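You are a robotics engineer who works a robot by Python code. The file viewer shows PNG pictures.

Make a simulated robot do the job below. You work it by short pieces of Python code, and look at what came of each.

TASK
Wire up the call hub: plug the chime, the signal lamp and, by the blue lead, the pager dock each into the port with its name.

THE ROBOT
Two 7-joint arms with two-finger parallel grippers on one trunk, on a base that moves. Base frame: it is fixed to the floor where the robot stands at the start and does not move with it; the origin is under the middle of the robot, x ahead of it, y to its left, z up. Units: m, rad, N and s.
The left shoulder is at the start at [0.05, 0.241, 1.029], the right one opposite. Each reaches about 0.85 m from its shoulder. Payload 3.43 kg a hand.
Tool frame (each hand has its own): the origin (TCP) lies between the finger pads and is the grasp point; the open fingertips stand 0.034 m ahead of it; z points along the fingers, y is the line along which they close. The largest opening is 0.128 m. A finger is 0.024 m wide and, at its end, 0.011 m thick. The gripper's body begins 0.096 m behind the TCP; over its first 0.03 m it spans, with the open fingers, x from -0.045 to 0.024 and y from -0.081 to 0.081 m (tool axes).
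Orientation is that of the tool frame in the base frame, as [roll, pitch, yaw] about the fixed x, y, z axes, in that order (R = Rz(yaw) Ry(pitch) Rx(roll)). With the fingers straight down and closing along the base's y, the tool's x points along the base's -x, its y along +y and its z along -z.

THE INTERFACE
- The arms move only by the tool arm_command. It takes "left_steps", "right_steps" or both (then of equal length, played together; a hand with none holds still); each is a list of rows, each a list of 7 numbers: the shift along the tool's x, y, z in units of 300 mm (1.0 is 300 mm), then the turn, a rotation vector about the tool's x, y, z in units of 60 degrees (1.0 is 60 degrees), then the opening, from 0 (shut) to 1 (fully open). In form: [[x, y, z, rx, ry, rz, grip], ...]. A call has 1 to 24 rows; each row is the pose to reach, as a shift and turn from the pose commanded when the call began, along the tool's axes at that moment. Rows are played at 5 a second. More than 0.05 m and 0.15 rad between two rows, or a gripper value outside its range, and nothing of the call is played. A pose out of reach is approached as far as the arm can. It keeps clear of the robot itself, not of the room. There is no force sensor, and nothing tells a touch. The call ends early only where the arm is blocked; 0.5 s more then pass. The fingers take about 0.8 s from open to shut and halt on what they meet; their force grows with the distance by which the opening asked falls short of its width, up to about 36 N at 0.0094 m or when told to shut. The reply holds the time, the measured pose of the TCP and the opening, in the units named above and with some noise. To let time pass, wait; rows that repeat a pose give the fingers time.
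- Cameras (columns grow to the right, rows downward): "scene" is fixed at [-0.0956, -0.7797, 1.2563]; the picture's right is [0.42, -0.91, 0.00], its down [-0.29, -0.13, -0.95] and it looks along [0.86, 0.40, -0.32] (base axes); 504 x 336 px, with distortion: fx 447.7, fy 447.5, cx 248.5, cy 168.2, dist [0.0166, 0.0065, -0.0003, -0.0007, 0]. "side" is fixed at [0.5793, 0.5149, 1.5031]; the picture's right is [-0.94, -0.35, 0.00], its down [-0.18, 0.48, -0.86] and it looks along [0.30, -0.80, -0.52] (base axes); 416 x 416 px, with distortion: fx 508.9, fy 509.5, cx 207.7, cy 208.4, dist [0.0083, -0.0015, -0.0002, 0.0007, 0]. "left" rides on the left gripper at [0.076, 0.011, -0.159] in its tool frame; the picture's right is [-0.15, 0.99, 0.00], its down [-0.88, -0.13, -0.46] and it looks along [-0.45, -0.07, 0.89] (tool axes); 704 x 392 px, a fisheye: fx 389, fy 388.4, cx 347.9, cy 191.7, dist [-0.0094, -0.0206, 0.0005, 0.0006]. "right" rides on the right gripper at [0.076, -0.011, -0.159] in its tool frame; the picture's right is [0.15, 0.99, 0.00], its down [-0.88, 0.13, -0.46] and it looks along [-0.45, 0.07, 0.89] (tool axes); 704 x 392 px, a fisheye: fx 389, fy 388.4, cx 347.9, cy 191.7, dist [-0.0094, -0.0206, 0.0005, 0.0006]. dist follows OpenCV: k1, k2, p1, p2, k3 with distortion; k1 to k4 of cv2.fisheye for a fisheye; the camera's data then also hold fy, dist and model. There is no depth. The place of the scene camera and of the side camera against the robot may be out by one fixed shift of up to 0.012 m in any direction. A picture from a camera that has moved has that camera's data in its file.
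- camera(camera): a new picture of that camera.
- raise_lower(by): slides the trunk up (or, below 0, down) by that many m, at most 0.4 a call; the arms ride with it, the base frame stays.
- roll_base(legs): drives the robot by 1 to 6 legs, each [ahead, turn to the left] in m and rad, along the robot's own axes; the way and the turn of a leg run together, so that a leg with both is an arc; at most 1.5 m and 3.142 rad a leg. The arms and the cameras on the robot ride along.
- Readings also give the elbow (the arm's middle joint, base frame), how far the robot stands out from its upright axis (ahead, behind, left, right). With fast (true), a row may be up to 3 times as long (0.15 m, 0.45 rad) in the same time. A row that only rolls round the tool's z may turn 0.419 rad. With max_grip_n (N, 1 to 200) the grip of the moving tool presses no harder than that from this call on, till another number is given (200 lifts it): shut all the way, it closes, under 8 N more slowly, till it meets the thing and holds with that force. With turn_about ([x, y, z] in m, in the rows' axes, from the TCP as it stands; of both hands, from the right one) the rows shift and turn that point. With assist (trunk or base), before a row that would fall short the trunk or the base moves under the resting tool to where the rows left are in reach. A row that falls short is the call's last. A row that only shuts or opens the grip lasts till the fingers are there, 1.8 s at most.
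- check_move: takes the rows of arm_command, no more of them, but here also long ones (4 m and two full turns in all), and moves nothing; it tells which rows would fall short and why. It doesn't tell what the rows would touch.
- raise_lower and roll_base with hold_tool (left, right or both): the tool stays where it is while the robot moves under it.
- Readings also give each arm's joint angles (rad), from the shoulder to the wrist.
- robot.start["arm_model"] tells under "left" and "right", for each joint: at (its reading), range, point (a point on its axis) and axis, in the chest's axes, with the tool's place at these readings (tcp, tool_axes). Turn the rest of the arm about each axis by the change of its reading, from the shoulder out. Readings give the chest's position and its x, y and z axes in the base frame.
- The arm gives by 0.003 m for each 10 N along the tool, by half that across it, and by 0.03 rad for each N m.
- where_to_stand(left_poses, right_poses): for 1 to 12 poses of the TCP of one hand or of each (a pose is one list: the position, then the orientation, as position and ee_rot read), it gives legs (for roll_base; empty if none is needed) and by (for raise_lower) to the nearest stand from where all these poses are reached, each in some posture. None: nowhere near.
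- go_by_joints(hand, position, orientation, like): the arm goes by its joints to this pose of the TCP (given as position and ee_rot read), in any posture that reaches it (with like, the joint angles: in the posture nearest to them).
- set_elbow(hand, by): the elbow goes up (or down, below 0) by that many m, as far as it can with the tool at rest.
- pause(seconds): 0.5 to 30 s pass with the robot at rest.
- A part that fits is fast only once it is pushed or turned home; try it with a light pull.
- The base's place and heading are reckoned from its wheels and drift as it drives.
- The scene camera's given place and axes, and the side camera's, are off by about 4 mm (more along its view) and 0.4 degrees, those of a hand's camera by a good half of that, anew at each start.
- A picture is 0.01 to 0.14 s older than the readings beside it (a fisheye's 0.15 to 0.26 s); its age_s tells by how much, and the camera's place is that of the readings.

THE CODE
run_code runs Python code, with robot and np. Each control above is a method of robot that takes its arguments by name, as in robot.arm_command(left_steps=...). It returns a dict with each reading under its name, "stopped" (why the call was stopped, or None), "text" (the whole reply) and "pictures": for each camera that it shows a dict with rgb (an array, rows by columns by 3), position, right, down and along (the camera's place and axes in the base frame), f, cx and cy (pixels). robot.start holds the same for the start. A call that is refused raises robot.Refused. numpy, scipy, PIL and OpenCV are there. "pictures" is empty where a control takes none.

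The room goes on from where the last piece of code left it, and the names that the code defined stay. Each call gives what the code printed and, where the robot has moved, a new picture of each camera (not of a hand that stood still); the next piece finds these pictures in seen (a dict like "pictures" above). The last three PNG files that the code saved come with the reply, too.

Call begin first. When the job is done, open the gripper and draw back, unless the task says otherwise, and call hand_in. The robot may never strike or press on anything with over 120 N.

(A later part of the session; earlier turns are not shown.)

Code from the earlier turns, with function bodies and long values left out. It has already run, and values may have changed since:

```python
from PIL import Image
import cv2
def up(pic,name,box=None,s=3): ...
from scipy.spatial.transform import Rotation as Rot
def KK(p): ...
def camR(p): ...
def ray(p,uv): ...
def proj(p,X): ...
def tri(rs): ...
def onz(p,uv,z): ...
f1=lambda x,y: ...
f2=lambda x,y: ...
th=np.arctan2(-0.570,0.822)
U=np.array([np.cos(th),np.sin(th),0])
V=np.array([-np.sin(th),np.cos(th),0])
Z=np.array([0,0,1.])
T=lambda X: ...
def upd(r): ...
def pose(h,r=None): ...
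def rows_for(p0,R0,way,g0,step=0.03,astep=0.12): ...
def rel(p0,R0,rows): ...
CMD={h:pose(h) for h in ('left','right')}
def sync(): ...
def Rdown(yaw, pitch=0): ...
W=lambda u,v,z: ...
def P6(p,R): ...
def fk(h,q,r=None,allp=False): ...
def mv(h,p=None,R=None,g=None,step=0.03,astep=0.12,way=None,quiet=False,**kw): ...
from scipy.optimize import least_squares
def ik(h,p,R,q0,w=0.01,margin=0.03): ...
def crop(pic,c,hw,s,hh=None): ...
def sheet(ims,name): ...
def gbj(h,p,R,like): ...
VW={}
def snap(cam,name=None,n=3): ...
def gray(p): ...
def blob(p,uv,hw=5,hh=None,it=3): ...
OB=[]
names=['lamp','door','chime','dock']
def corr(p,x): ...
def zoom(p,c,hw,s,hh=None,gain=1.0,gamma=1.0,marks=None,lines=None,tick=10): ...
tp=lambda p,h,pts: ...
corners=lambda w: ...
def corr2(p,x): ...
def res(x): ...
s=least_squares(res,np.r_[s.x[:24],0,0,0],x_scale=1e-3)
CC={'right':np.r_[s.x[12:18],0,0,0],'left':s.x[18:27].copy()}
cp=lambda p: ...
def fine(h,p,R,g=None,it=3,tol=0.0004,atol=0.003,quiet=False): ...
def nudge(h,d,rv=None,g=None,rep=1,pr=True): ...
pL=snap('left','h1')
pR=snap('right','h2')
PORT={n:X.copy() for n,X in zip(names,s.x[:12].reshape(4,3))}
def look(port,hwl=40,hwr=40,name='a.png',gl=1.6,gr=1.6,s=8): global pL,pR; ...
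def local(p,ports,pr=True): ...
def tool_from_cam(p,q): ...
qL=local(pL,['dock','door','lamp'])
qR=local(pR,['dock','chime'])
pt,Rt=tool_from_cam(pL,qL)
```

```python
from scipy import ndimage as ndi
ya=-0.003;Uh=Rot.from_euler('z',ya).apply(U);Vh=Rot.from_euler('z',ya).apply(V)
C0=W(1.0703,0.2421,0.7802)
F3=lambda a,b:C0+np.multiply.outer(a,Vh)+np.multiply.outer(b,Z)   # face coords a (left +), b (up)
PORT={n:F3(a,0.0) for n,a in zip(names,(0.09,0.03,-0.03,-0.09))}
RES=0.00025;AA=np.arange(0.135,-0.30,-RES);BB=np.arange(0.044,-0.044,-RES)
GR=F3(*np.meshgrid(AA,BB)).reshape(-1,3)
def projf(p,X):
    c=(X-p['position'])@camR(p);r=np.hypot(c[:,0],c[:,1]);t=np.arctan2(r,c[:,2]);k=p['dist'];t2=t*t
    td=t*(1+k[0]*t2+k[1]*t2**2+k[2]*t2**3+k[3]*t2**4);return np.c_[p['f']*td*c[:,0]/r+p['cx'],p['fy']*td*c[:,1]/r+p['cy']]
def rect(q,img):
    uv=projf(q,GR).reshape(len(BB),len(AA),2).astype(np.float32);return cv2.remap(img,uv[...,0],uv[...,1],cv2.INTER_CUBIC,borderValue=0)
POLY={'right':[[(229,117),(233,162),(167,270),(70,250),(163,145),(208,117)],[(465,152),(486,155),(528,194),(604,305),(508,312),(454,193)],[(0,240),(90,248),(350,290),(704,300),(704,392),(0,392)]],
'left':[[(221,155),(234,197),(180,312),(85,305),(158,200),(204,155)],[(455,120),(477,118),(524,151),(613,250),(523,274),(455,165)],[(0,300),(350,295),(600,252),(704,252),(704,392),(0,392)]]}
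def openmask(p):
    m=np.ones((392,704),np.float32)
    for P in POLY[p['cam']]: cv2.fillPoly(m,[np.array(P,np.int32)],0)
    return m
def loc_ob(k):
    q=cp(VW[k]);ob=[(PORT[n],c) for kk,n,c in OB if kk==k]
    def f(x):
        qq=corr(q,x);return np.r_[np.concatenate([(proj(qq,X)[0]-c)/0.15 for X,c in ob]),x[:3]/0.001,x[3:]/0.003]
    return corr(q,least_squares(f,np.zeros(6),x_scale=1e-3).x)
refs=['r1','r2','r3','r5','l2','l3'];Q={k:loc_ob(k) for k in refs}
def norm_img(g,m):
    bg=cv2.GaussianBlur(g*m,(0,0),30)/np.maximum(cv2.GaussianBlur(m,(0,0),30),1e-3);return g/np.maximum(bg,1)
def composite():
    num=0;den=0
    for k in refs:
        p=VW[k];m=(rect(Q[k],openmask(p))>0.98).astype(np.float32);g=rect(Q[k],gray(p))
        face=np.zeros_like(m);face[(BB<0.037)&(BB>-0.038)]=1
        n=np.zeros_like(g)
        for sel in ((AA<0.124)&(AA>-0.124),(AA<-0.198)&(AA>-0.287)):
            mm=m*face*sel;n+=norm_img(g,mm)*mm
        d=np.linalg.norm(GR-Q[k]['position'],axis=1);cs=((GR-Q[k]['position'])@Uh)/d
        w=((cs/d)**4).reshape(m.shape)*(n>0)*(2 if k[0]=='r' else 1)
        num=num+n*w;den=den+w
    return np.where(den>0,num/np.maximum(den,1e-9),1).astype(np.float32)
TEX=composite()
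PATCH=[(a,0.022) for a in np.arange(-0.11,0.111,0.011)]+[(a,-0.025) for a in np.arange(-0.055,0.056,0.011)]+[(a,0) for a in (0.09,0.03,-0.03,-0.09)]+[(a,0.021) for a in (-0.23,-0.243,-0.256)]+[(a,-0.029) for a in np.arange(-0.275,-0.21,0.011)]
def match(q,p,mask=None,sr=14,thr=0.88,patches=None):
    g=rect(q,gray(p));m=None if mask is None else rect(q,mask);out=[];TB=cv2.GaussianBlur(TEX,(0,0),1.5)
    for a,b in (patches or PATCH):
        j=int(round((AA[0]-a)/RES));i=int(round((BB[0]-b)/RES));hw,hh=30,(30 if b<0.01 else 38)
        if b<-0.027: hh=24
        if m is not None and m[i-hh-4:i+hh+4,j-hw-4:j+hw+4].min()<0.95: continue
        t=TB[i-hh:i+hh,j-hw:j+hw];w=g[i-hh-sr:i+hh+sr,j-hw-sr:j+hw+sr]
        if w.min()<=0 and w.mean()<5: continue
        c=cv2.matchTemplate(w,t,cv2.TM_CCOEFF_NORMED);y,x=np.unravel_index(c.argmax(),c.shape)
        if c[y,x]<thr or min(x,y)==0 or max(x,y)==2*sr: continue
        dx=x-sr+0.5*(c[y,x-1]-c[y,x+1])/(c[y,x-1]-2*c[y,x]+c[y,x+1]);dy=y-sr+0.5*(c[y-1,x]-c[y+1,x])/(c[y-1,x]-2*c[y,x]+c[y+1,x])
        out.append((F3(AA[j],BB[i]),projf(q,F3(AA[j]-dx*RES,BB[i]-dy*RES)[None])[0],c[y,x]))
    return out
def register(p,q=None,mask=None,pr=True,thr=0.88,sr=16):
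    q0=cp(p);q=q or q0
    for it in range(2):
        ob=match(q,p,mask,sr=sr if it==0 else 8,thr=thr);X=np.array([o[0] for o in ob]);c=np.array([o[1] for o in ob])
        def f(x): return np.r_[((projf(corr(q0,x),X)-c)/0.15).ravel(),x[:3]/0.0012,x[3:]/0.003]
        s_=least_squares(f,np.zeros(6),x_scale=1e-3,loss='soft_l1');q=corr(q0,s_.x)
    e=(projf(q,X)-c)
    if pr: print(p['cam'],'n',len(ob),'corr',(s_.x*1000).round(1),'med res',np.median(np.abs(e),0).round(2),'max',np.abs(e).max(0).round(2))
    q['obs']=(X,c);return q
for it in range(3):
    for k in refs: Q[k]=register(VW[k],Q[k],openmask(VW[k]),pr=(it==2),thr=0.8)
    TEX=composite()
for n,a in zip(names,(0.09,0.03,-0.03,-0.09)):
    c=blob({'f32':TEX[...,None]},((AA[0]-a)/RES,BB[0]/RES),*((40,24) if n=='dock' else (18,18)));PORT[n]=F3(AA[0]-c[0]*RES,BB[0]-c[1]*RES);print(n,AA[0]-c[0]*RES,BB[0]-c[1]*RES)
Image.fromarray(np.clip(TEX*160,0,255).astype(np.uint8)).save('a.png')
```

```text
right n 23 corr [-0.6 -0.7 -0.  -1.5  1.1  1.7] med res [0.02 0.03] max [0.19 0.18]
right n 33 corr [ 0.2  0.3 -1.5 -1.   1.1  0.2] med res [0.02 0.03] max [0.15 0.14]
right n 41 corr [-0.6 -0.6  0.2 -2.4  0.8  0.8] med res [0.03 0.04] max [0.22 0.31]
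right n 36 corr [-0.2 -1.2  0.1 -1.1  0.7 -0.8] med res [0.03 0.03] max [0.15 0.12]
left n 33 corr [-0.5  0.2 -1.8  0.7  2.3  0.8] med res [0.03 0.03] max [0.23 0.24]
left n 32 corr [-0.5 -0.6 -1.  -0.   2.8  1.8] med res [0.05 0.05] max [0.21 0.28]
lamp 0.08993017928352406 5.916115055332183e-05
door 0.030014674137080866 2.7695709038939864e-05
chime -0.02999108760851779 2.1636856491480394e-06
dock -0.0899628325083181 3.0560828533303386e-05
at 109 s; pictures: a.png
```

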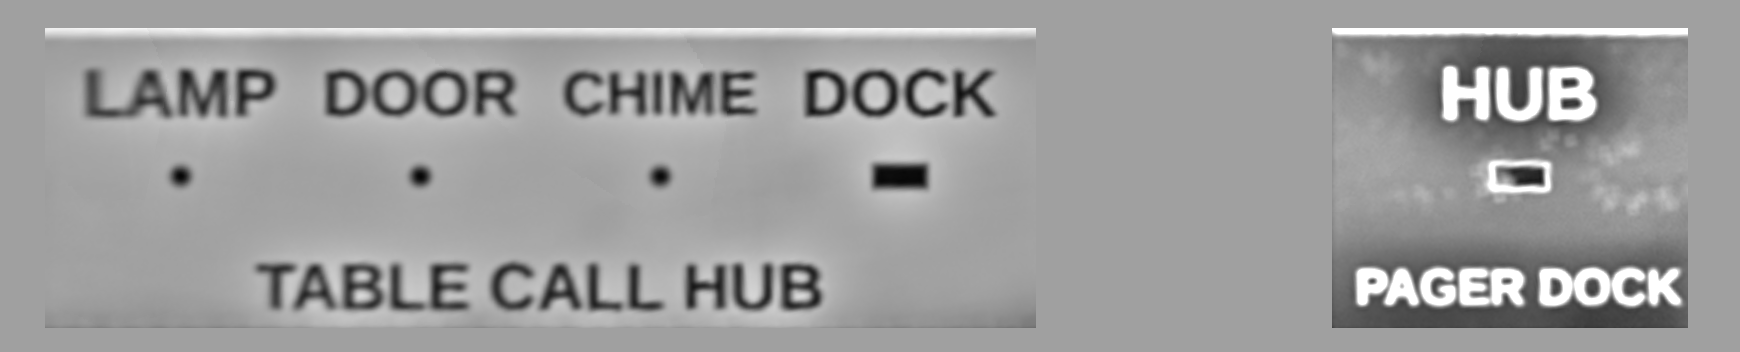

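```python
H=lambda X:np.array([X@Uh,X@Vh,X[2]])
qL=register(pL);qR=register(pR)
pt,Rt=tool_from_cam(pL,qL);print('tool',T(pt),np.degrees(T(Rot.from_matrix(Rt@Rdown(th).T).as_rotvec())))
print('port in left',proj(qL,PORT['chime']),'right',proj(qR,PORT['chime']))
X,e=tri([ray(qL,(347.3,216.5)),ray(qR,(351.9,178.8))]);print('tip-port mm',H(X-PORT['chime'])*1000,e*1000,'tool',Rt.T@(X-pt))
```

```text
left n 15 corr [-0.7 -0.3  1.1 -7.3  4.   1.6] med res [0.05 0.08] max [0.32 0.14]
right n 20 corr [-0.1 -1.6 -1.3 -4.2  1.9 -1.7] med res [0.04 0.06] max [0.33 0.15]
tool [1.0292 0.2124 0.8076] [ 0.0293 -0.3924 -0.0505]
port in left [[348.8533 231.6338]] right [[341.1236 179.457 ]]
tip-port mm [-9.9181  0.649  -0.6171] [0.2008 0.2008] tool [-0.0309  0.0004  0.0282]
at 109 s; pictures: none, as the robot has not moved
```

```python
nudge('left',(0.007,-0.00067,0.0006),rep=2)
def look(port,d=0.003,s=16,hw=20,name='a.png',gl=1.8,gr=1.6,off=(8,0)):
    global pL,pR,qL,qR
    pL=snap('left');pR=snap('right');qL=register(pL);qR=register(pR)
    a=proj(qL,[PORT[port],PORT[port]-Uh*d]);b=proj(qR,[PORT[port],PORT[port]-Uh*d])
    sheet([zoom(pL,a[0]+[0,-10],hw,s,25,gl,marks=a),zoom(pR,b[0]+off,hw,s,25,gr,marks=b)],name);print('port L',a,'R',b)
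look('chime')
```

```text
left meas [1034.1  214.6  809.6] cmd-meas [-0.3 -0.4 -0.2] rot [-0.15  0.06 -0.07] w 0.0105 chest 1.0092
left n 17 corr [-0.3 -0.4 -1.3 -1.9  3.8  2.9] med res [0.04 0.07] max [0.29 0.38]
right n 21 corr [-0.2 -1.5 -1.3 -4.   2.1 -1.4] med res [0.05 0.05] max [0.39 0.23]
origin 328 186 scale 16 width 640
origin 330 155 scale 16 width 640
port L [[347.7249 220.8493]
 [346.9318 216.3153]] R [[341.5031 179.6203]
 [344.5001 179.6225]]
at 111 s; pictures: scene, left, side, a.png
```

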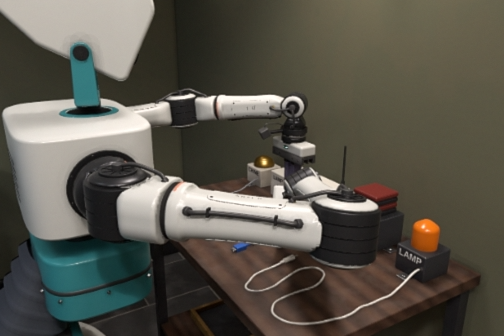

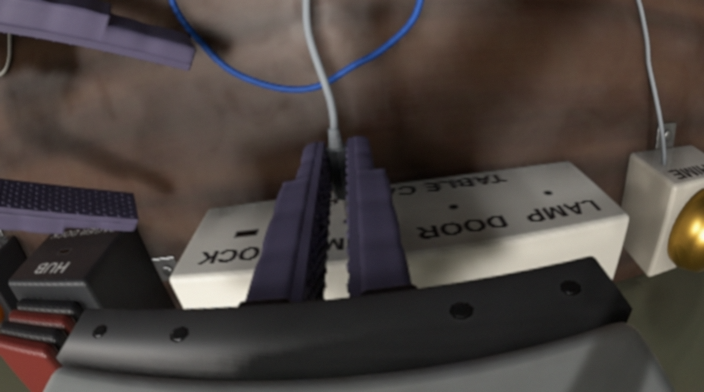

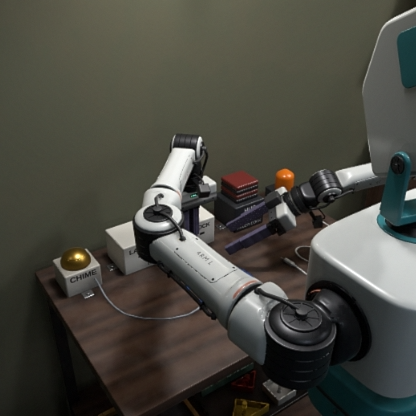

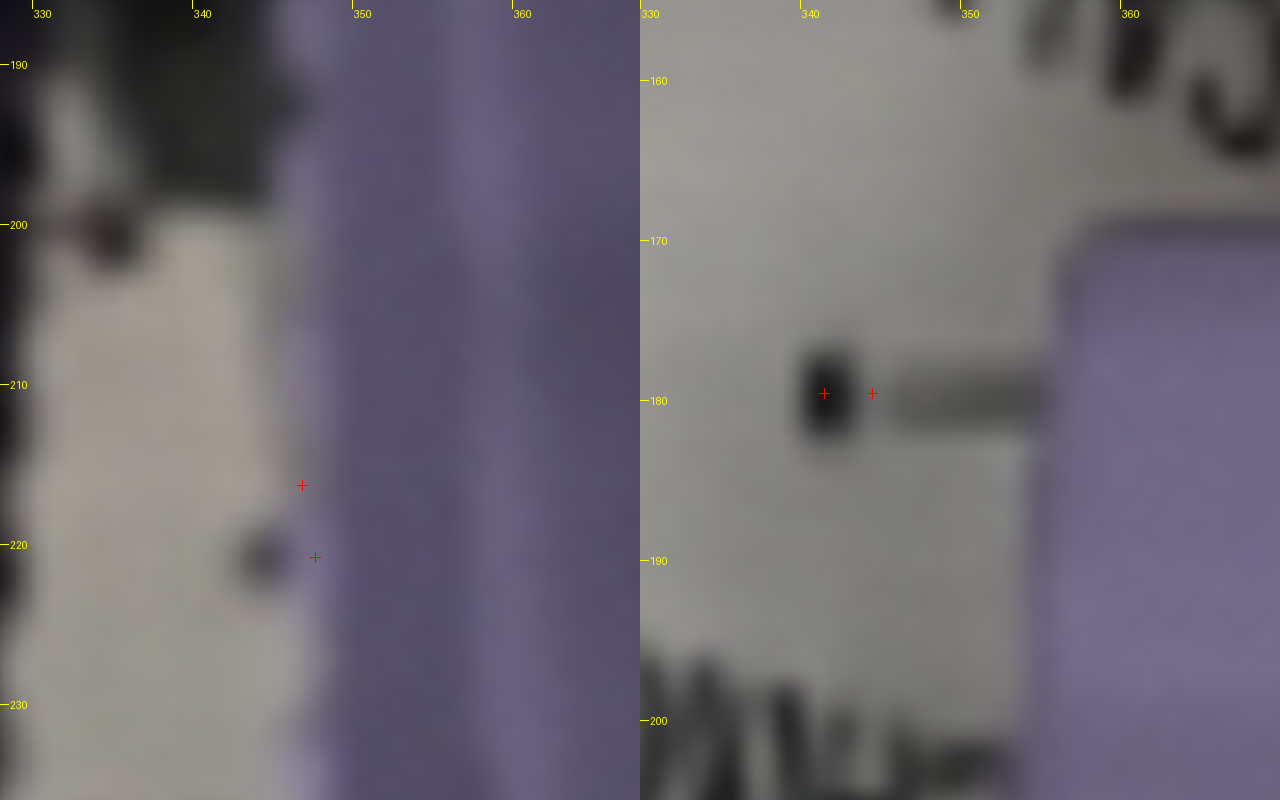

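```python
def where(h,port):
    p=snap(h,n=1);q=register(p,pr=False);pt,Rt=tool_from_cam(p,q);return H(pt-PORT[port])*1000,H(pt+Rt@TIP-PORT[port])*1000
TIP=np.array([-0.0309,0.0004,0.0282])
print(where('left','chime'))
for d in (0.003,0.003,0.003):
    nudge('left',(d,-0.003*d,-0.00005),rep=1);print('   ',where('left','chime'))
look('chime')
```

```text
(array([-35.5086,   0.1802,  28.7573]), array([-4.552 ,  0.6552,  0.6207]))
left meas [1037.2  213.9  810.1] cmd-meas [-0.4  0.4 -0.8] rot [-0.15  0.06 -0.07] w 0.0105 chest 1.0091
    (array([-31.6892,  -1.0654,  28.8255]), array([-0.7233, -0.5794,  0.6992]))
left meas [1039.8  214.3  811.1] cmd-meas [-0.  -0.1 -1.8] rot [-0.26  0.12 -0.25] w 0.0105 chest 1.0092
    (array([-29.8309,   0.4622,  29.6586]), array([1.1923, 0.7806, 1.5931]))
left meas [1040.9  214.1  811.4] cmd-meas [ 1.9  0.1 -2.1] rot [-0.26  0.23 -0.25] w 0.0105 chest 1.0092
    (array([-28.2537,  -0.1954,  29.6876]), array([2.6216, 0.1617, 1.46  ]))
left n 15 corr [-0.3 -0.7 -0.3 -2.4  4.2  1.8] med res [0.03 0.03] max [0.15 0.33]
right n 20 corr [-0.3 -1.5 -1.3 -4.   2.3 -1.2] med res [0.05 0.04] max [0.38 0.18]
origin 327 175 scale 16 width 640
origin 329 154 scale 16 width 640
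port L [[346.8071 210.031 ]
 [345.9781 205.3412]] R [[341.379  179.3505]
 [344.374  179.3521]]
at 116 s; pictures: scene, left, side, a.png
```

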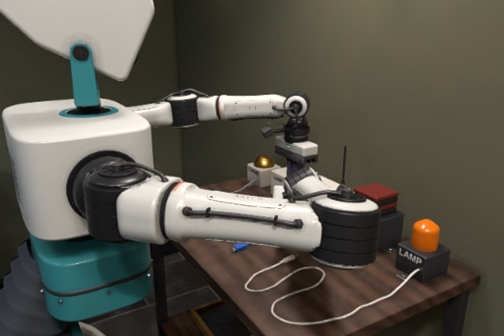

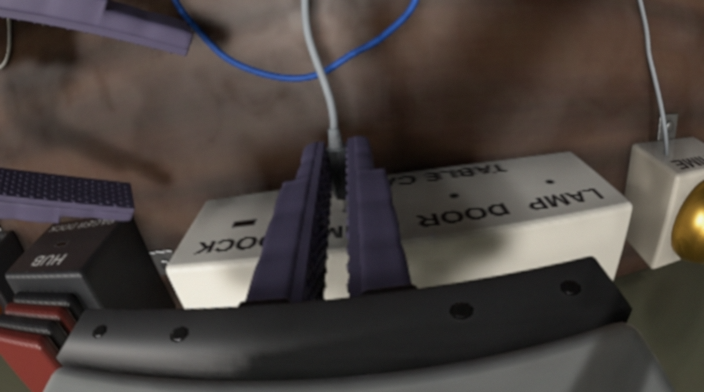

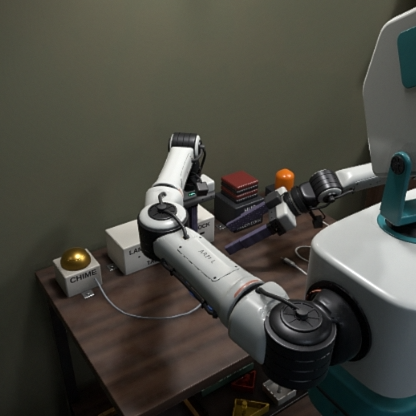

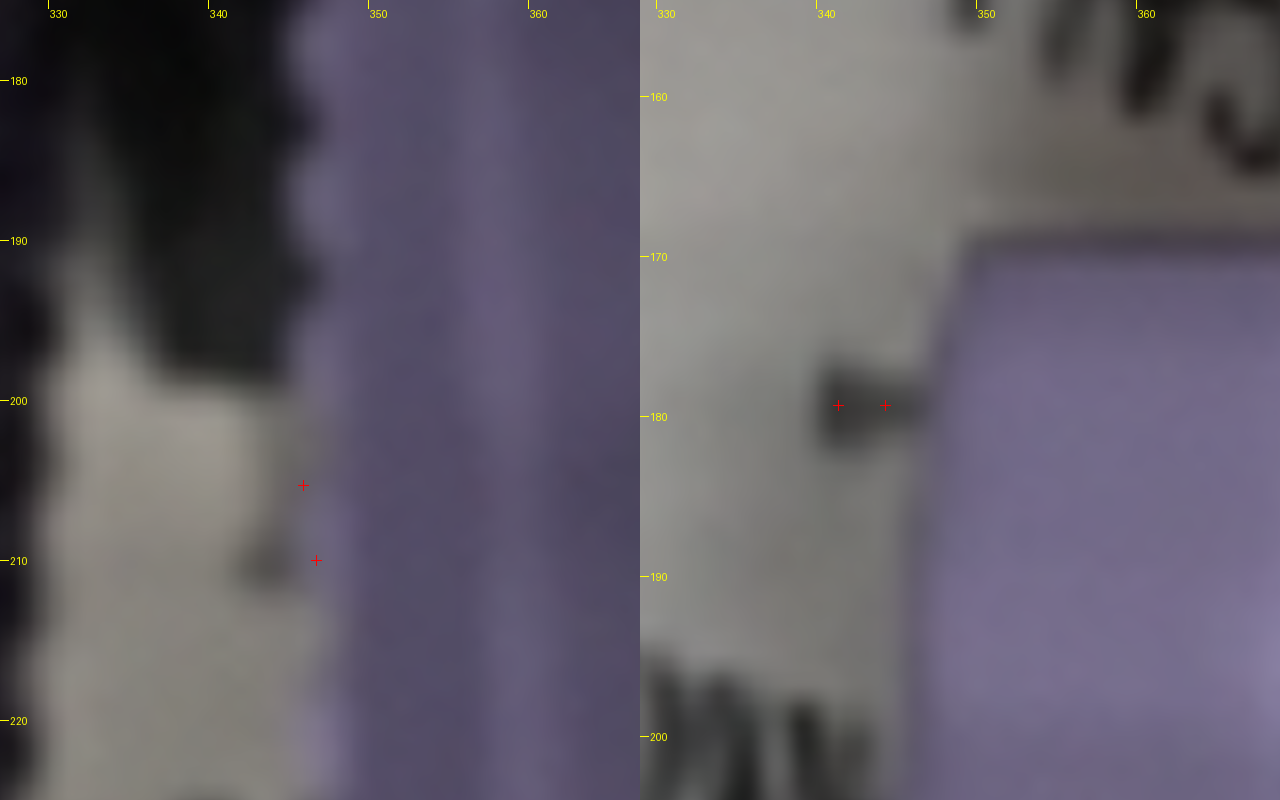

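```python
def portpx(h,port):
    p=snap(h,n=1);q=register(p,pr=False);return proj(q,PORT[port])[0]
for d in (0.003,0.003,0.003):
    nudge('left',(d,-0.003*d,0),rep=1);print('   ',portpx('left','chime'))
look('chime')
```

```text
left meas [1044.9  214.2  810.4] cmd-meas [ 0.9  0.  -1.1] rot [-0.15  0.46 -0.13] w 0.0105 chest 1.0091
    [345.9566 204.799 ]
left meas [1046.   215.1  811. ] cmd-meas [ 2.8 -0.9 -1.8] rot [-0.15  0.52 -0.3 ] w 0.0105 chest 1.0092
    [345.6188 203.0866]
left meas [1046.6  215.2  810.1] cmd-meas [ 5.2 -1.  -0.9] rot [-0.03  1.03 -0.07] w 0.0105 chest 1.0092
    [345.2738 200.6347]
left n 16 corr [-0.4 -1.6 -0.1 -8.7  3.9  3.6] med res [0.08 0.06] max [0.25 0.18]
right n 18 corr [-0.3 -1.6 -1.4 -4.2  2.2 -1.4] med res [0.03 0.05] max [0.35 0.17]
origin 325 166 scale 16 width 640
origin 329 154 scale 16 width 640
port L [[345.2487 200.6319]
 [344.4054 195.797 ]] R [[341.077  178.9099]
 [344.0689 178.9119]]
at 120 s; pictures: scene, left, side, a.png
```

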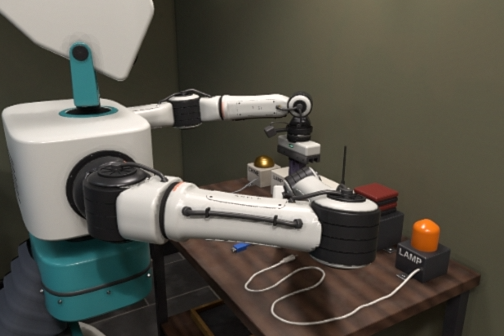

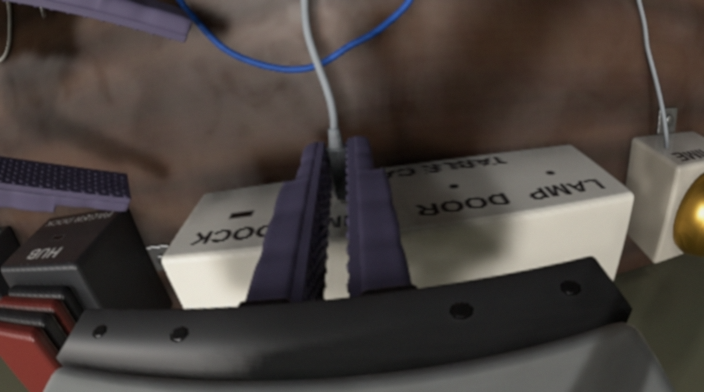

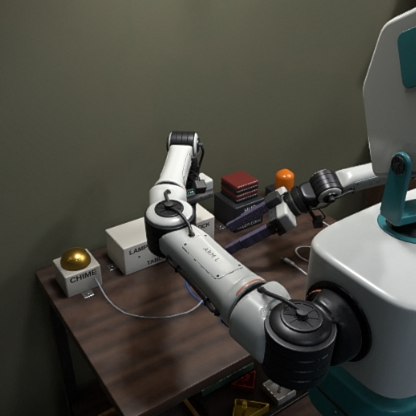

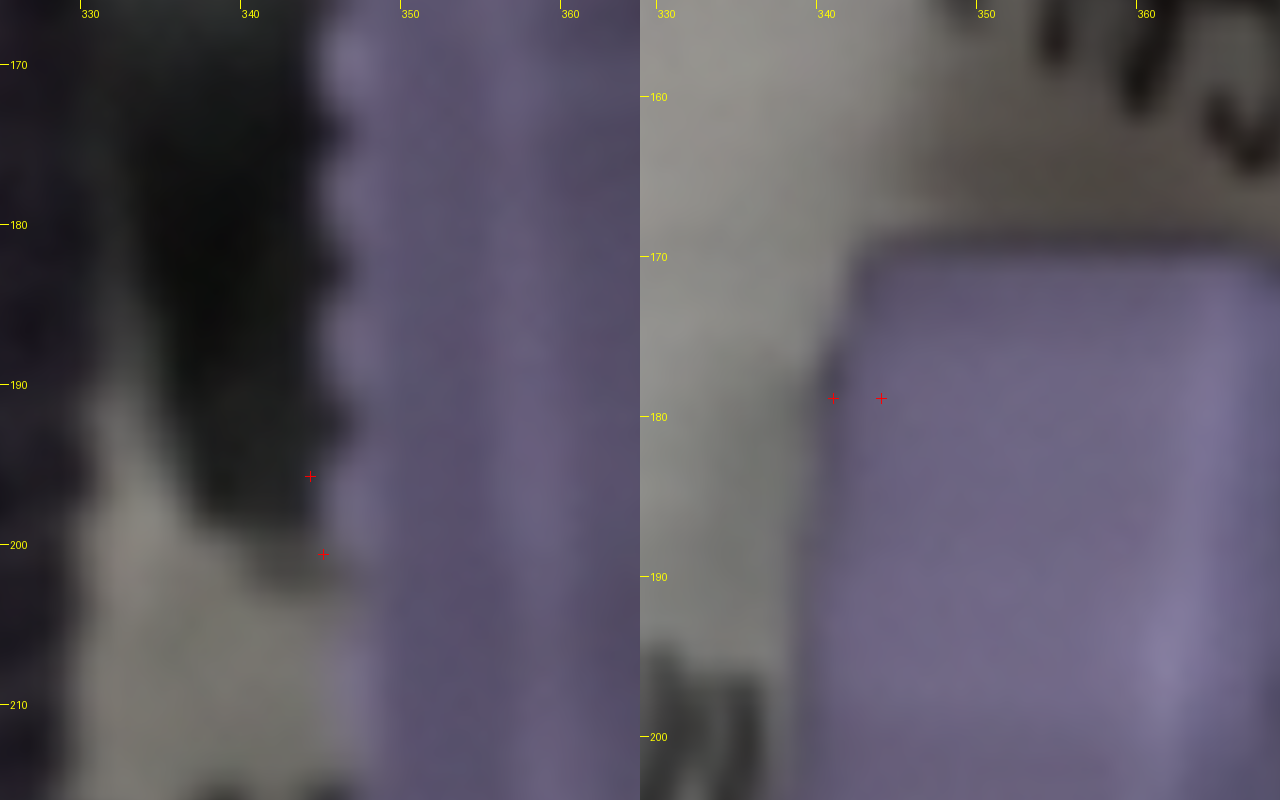

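```python
nudge('left',(0,0,0),rv=(0,-0.014,0));print('   ',portpx('left','chime'))
for d in (0.0015,0.0015):
    nudge('left',(d,0,0),rep=1);print('   ',portpx('left','chime'))
look('chime',gl=2.5)
```

```text
left meas [1047.3  215.3  809.3] cmd-meas [ 4.5 -1.1 -0. ] rot [ 0.21  0.06 -0.13] w 0.0105 chest 1.0092
    [344.7408 197.842 ]
left meas [1050.2  214.   811.4] cmd-meas [ 3.1  0.2 -2.1] rot [ 0.21  0.06 -0.13] w 0.0105 chest 1.0092
    [344.2375 194.4664]
left meas [1050.4  214.   811.4] cmd-meas [ 4.4  0.2 -2.1] rot [ 0.21 -0.06 -0.13] w 0.0105 chest 1.0092
    [344.2326 194.4393]
left n 15 corr [-0.  -1.3 -1.6 -9.4  6.   3.2] med res [0.04 0.06] max [0.25 0.17]
right n 17 corr [-0.2 -1.7 -1.4 -4.7  1.9 -2. ] med res [0.02 0.05] max [0.34 0.17]
origin 324 159 scale 16 width 640
origin 329 154 scale 16 width 640
port L [[344.2343 194.4288]
 [343.3753 189.5594]] R [[341.1557 178.9923]
 [344.1474 178.9975]]
at 124 s; pictures: scene, side, a.png
```

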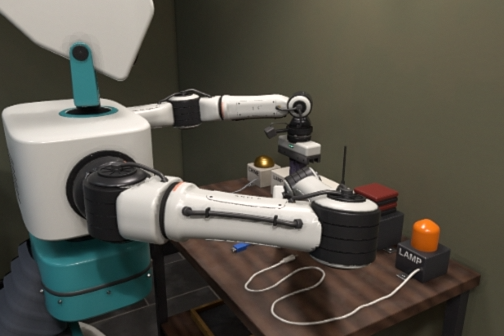

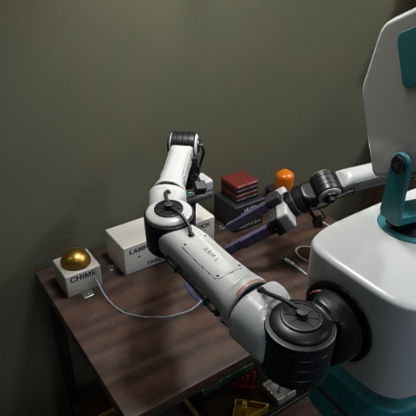

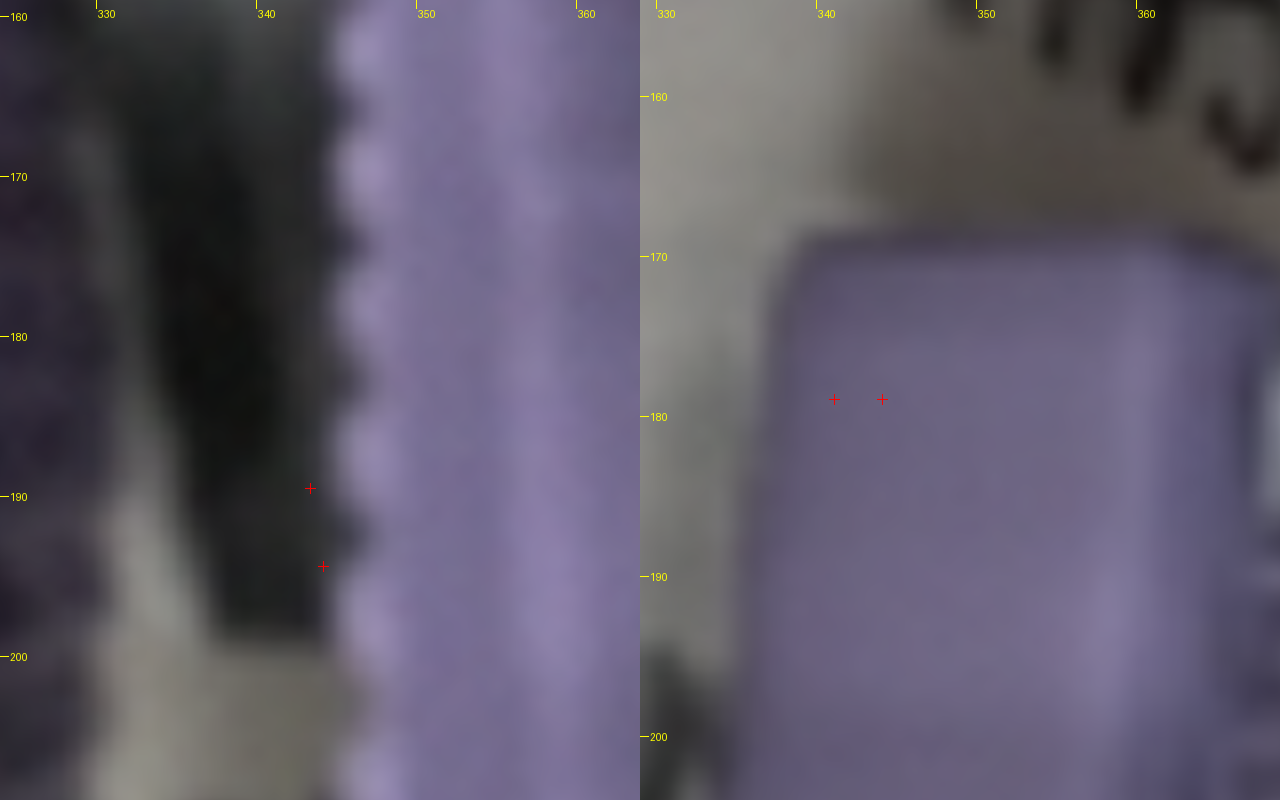

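```python
nudge('left',(-0.0043,0,0),rv=(0,0.014,0));print('   neutral',portpx('left','chime'))
nudge('left',(-0.001,0,0));print('   pull',portpx('left','chime'))
nudge('left',(0.003,0,0));print('   push',portpx('left','chime'))
nudge('left',(-0.0015,0,0));print('   ',portpx('left','chime'))
nudge('left',(0,0,0),g=0.2,rep=4)
look('chime',gl=2.0,s=10,hw=32)
mv('left',p=CMD['left'][0]+W(-0.004,0,0.045),step=0.01)
pR=snap('right');qR=register(pR);b=proj(qR,[PORT['chime'],PORT['chime']-Uh*0.028]);zoom(pR,b[0]+[15,0],40,12,25,1.6,marks=b).save('b.png')
```

```text
left meas [1050.5  214.   811.4] cmd-meas [ 0.   0.1 -2.1] rot [ 0.15  0.06 -0.13] w 0.0105 chest 1.0091
   neutral [344.224  194.4114]
left meas [1050.3  214.1  811.3] cmd-meas [-0.8  0.1 -2. ] rot [ 0.09 -0.29 -0.19] w 0.0105 chest 1.0091
   pull [344.1846 194.4738]
left meas [1050.5  214.1  811.5] cmd-meas [ 2.   0.1 -2.2] rot [ 0.09  0.17 -0.3 ] w 0.0105 chest 1.0091
   push [344.1903 194.4064]
left meas [1050.5  214.   811.5] cmd-meas [ 0.5  0.2 -2.2] rot [ 0.21  0.06 -0.13] w 0.0105 chest 1.0092
    [344.2395 194.4102]
left meas [1050.4  214.   811.4] cmd-meas [ 0.6  0.2 -2.1] rot [ 0.21 -0.   -0.19] w 0.0252 chest 1.0092
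left n 13 corr [-1.3 -0.6  0.  -6.   4.   1.7] med res [0.03 0.04] max [0.16 0.37]
right n 18 corr [-0.2 -1.7 -1.3 -4.6  1.8 -2. ] med res [0.03 0.05] max [0.36 0.18]
origin 312 160 scale 10 width 640
origin 318 155 scale 10 width 640
port L [[344.1714 194.6597]
 [343.3153 189.7773]] R [[341.5053 179.5798]
 [344.502  179.5852]]
left at [1.0467 0.2141 0.8553] err mm [-0.3 -0.   1. ] deg [ 0.09 -0.   -0.19] w 0.0252 q [1.688, 0.082, -1.484, 0.785, -1.559, 1.723, -2.44]
right n 21 corr [-0.3 -1.6 -1.4 -4.1  1.9 -1.5] med res [0.06 0.05] max [0.36 0.23]
origin 316 155 scale 12 width 960
at 133 s; pictures: scene, left, side, a.png, b.png
```

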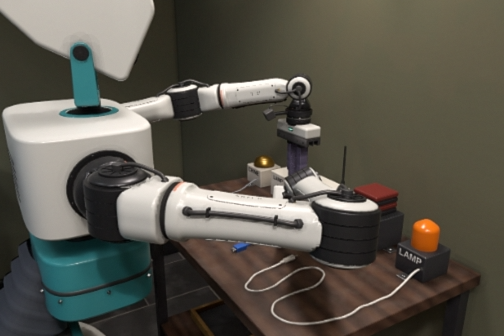

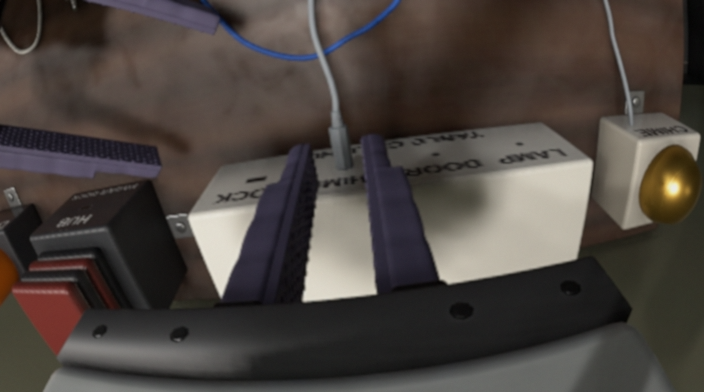

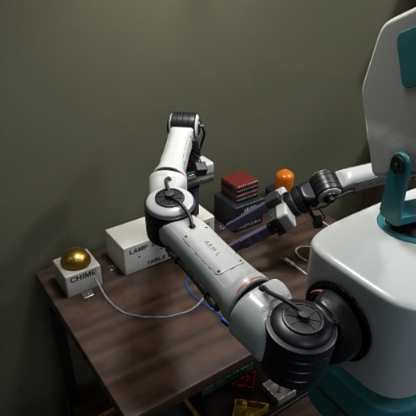

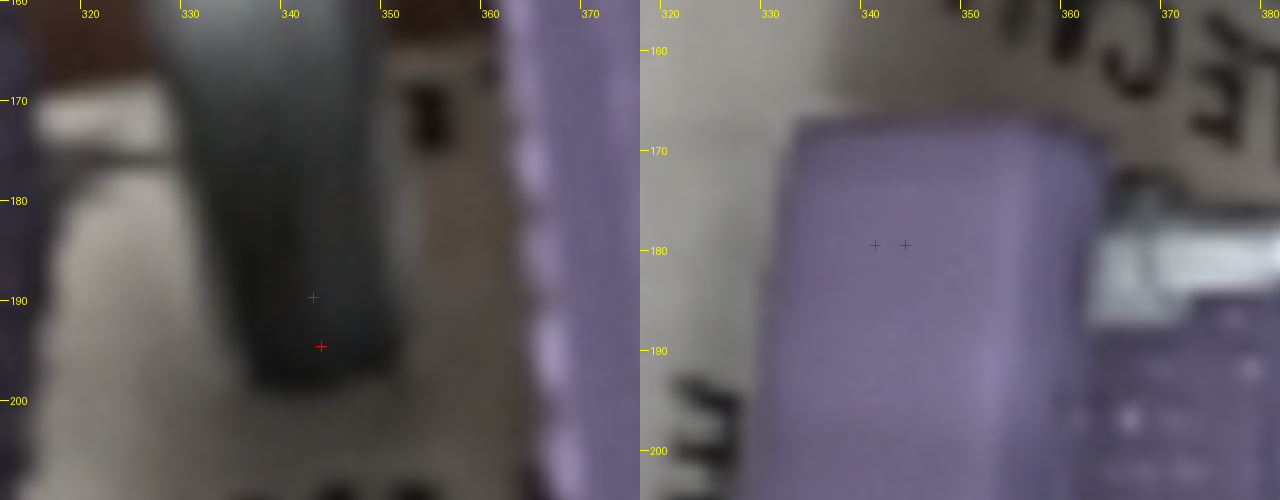

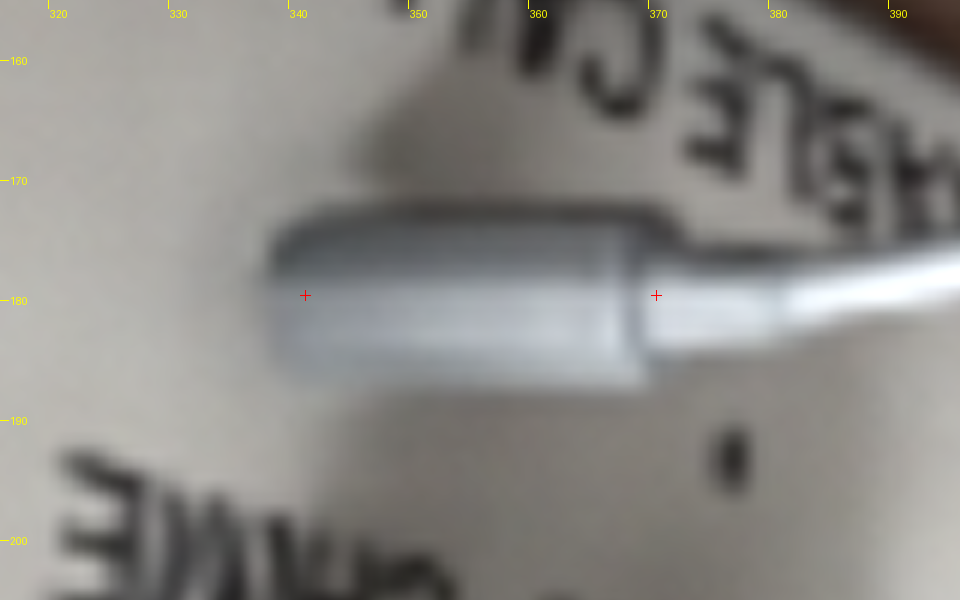

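```python
mv('right',p=W(0.93,0.02,0.88),R=Rdown(th+0.6,0.7),step=0.02)
mv('right',p=W(0.86,-0.02,0.93),R=Rdown(th),g=1.0)
mv('left',p=W(0.98,0.28,0.93))
mv('left',p=W(0.86,0.28,0.95),g=1.0)
pL=snap('left','o1');pR=snap('right','o2')
up(pL,'a.png',None,2);up(pR,'b.png',None,2)
im=np.concatenate([np.array(zoom(VW[k],proj(Q[k],PORT['dock'])[0],16,14,10,5.0,0.8).rotate(180)) for k in ('r1','r2','r5')],1);Image.fromarray(im).save('c.png')
```

```text
right at [0.9328 0.0208 0.8793] err mm [ 2.8  0.8 -0.7] deg [0.06 0.04 0.04] w 0.0899 q [1.813, 0.972, -1.656, 2.203, -1.847, 1.035, -2.386]
right at [ 0.8601 -0.0188  0.9299] err mm [ 0.1  1.2 -0.1] deg [0.03 0.23 0.04] w 0.1281 q [2.035, 0.709, -1.637, 1.85, -1.164, 1.7, -1.979]
left at [0.9789 0.2827 0.9301] err mm [-1.1  2.7  0.1] deg [ 0.21 -0.11 -0.19] w 0.0252 q [1.843, 0.421, -1.491, 1.279, -1.388, 1.822, -2.258]
left at [0.8601 0.2808 0.9507] err mm [0.1 0.8 0.7] deg [ 0.03  0.06 -0.19] w 0.128 q [1.958, 0.614, -1.48, 1.782, -1.187, 1.801, -1.922]
origin 413 169 scale 14 width 448
origin 372 144 scale 14 width 448
origin 232 111 scale 14 width 448
at 141 s; pictures: scene, right, left, side, a.png, b.png, c.png
```

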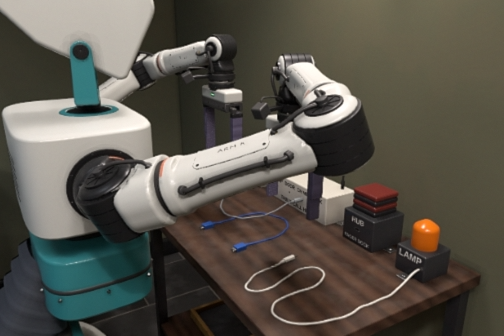

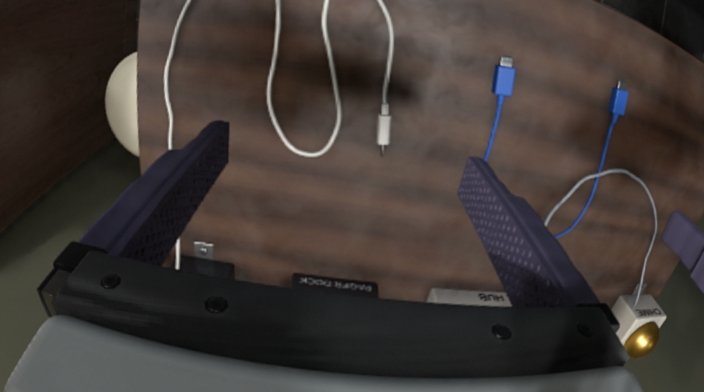

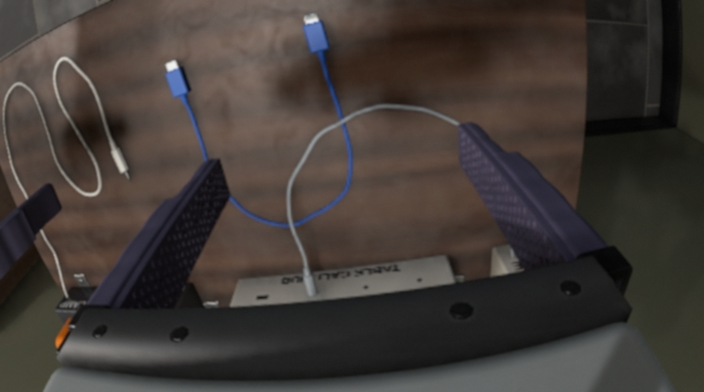

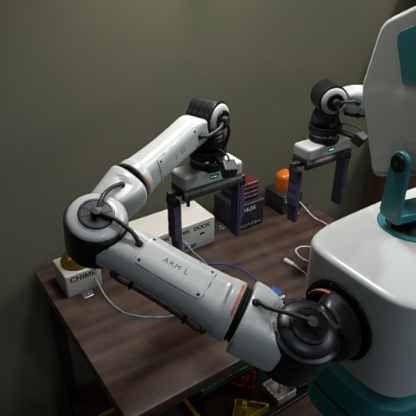

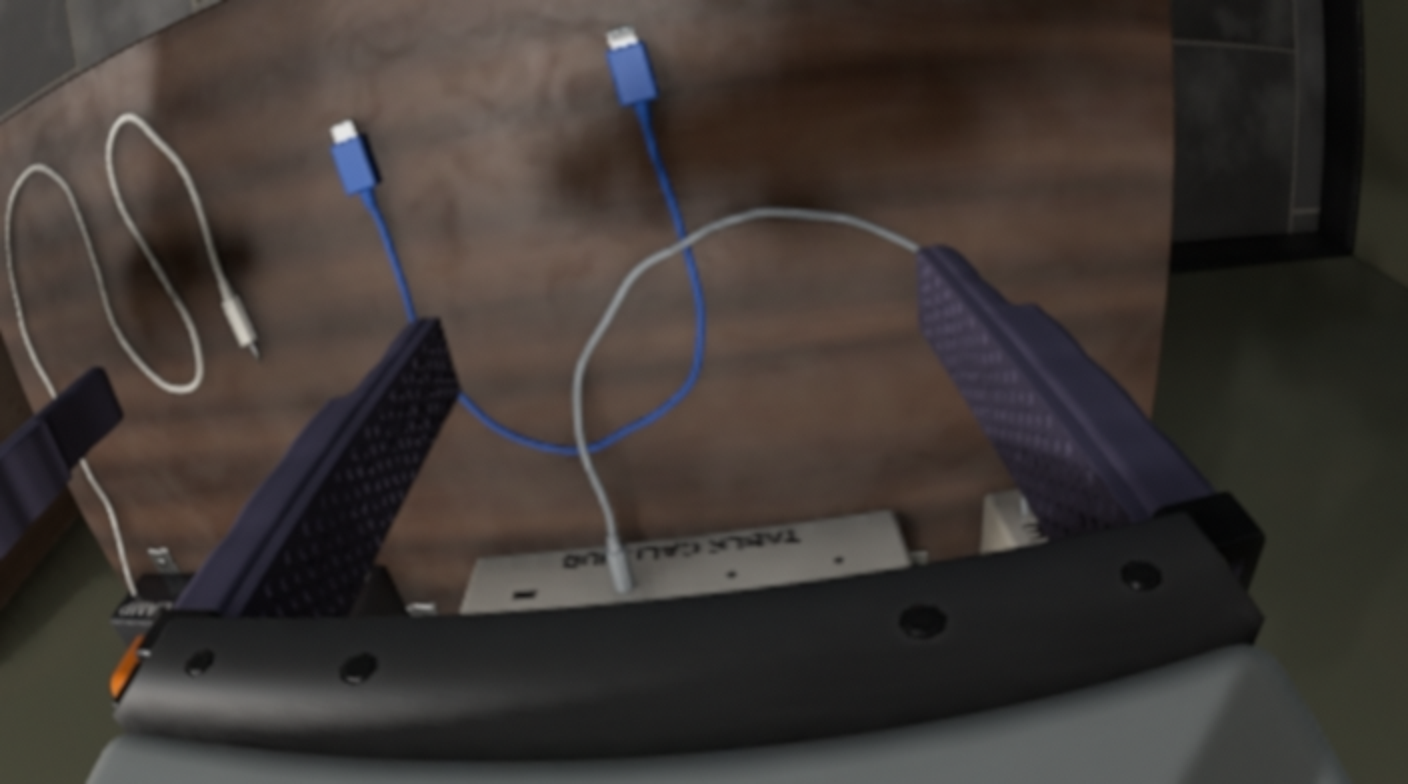

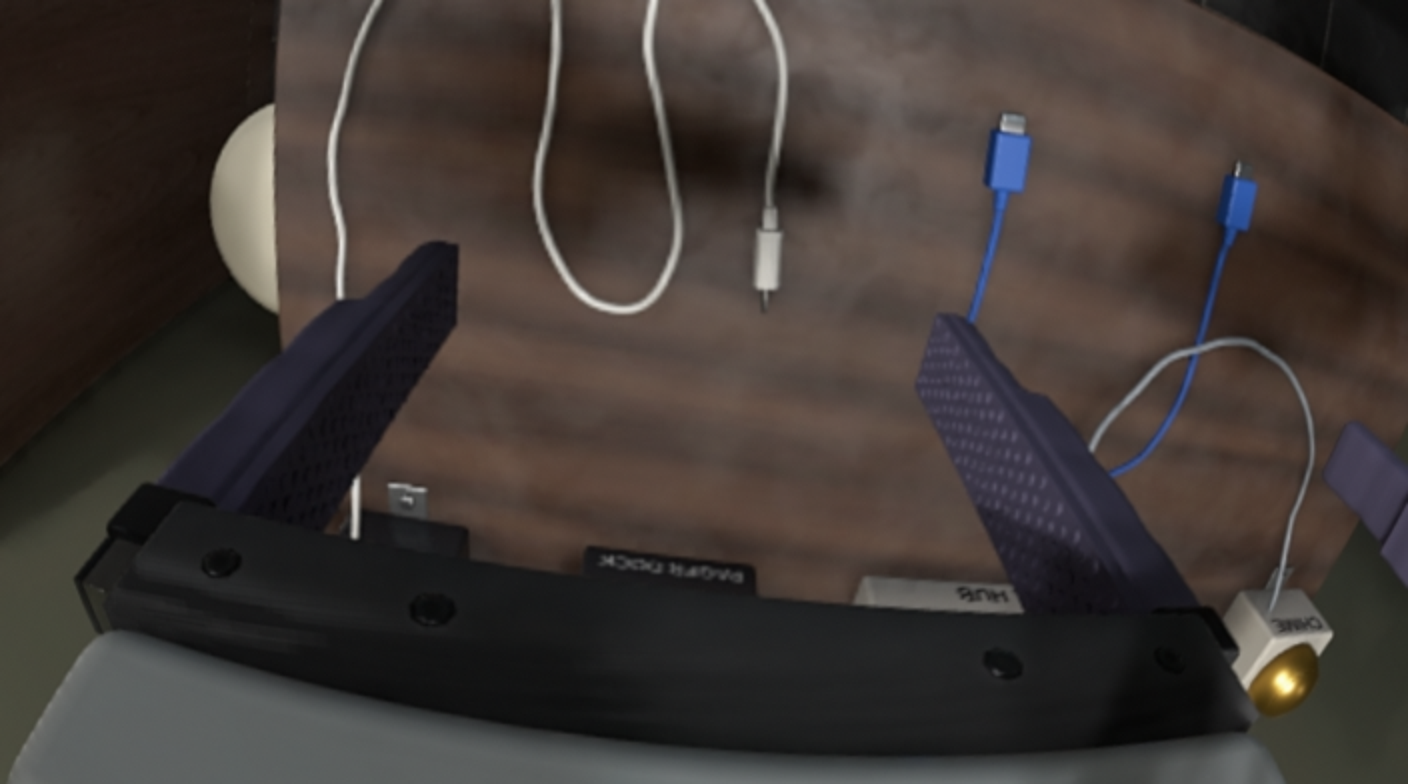

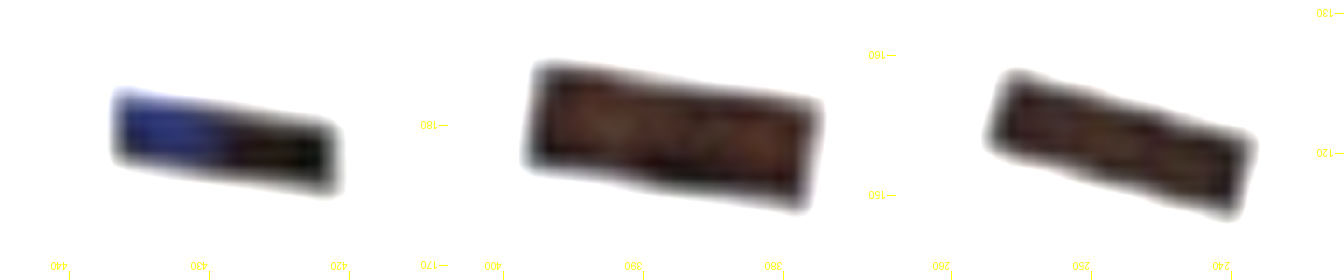

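```python
mv('left',p=W(0.86,0.42,0.93))
mv('right',p=W(0.83,0.10,0.88),R=Rdown(th-1.5),g=0.4,astep=0.14)
mv('right',p=W(0.825,0.12,0.82),R=Rdown(th-np.pi+0.02),astep=0.14)
pR=snap('right','b1')
c=proj(cp(pR),W(0.822,0.12,0.745))[0]
sheet([zoom(pR,c,45,8,50,1.5),zoom(VW['g2'],(510,65),40,8,30,1.5)],'a.png')
```

```text
left at [0.8603 0.4201 0.9319] err mm [0.3 0.1 1.9] deg [-0.15  0.11 -0.25] w 0.128 q [1.915, 0.998, -1.485, 1.864, -1.271, 1.869, -2.232]
right at [0.8305 0.0999 0.8794] err mm [ 0.5 -0.1 -0.6] deg [ 0.04  0.27 -0.07] w 0.0509 q [2.107, 0.363, -1.82, 1.852, -1.096, 1.401, -0.25]
right at [0.8258 0.1201 0.8194] err mm [ 0.8  0.1 -0.6] deg [-0.09  0.06  0.07] w 0.0509 q [2.22, 0.192, -2.108, 1.873, -1.0, 1.082, 1.342]
origin 306 89 scale 8 width 720
origin 470 35 scale 8 width 640
at 148 s; pictures: scene, right, left, side, a.png
```

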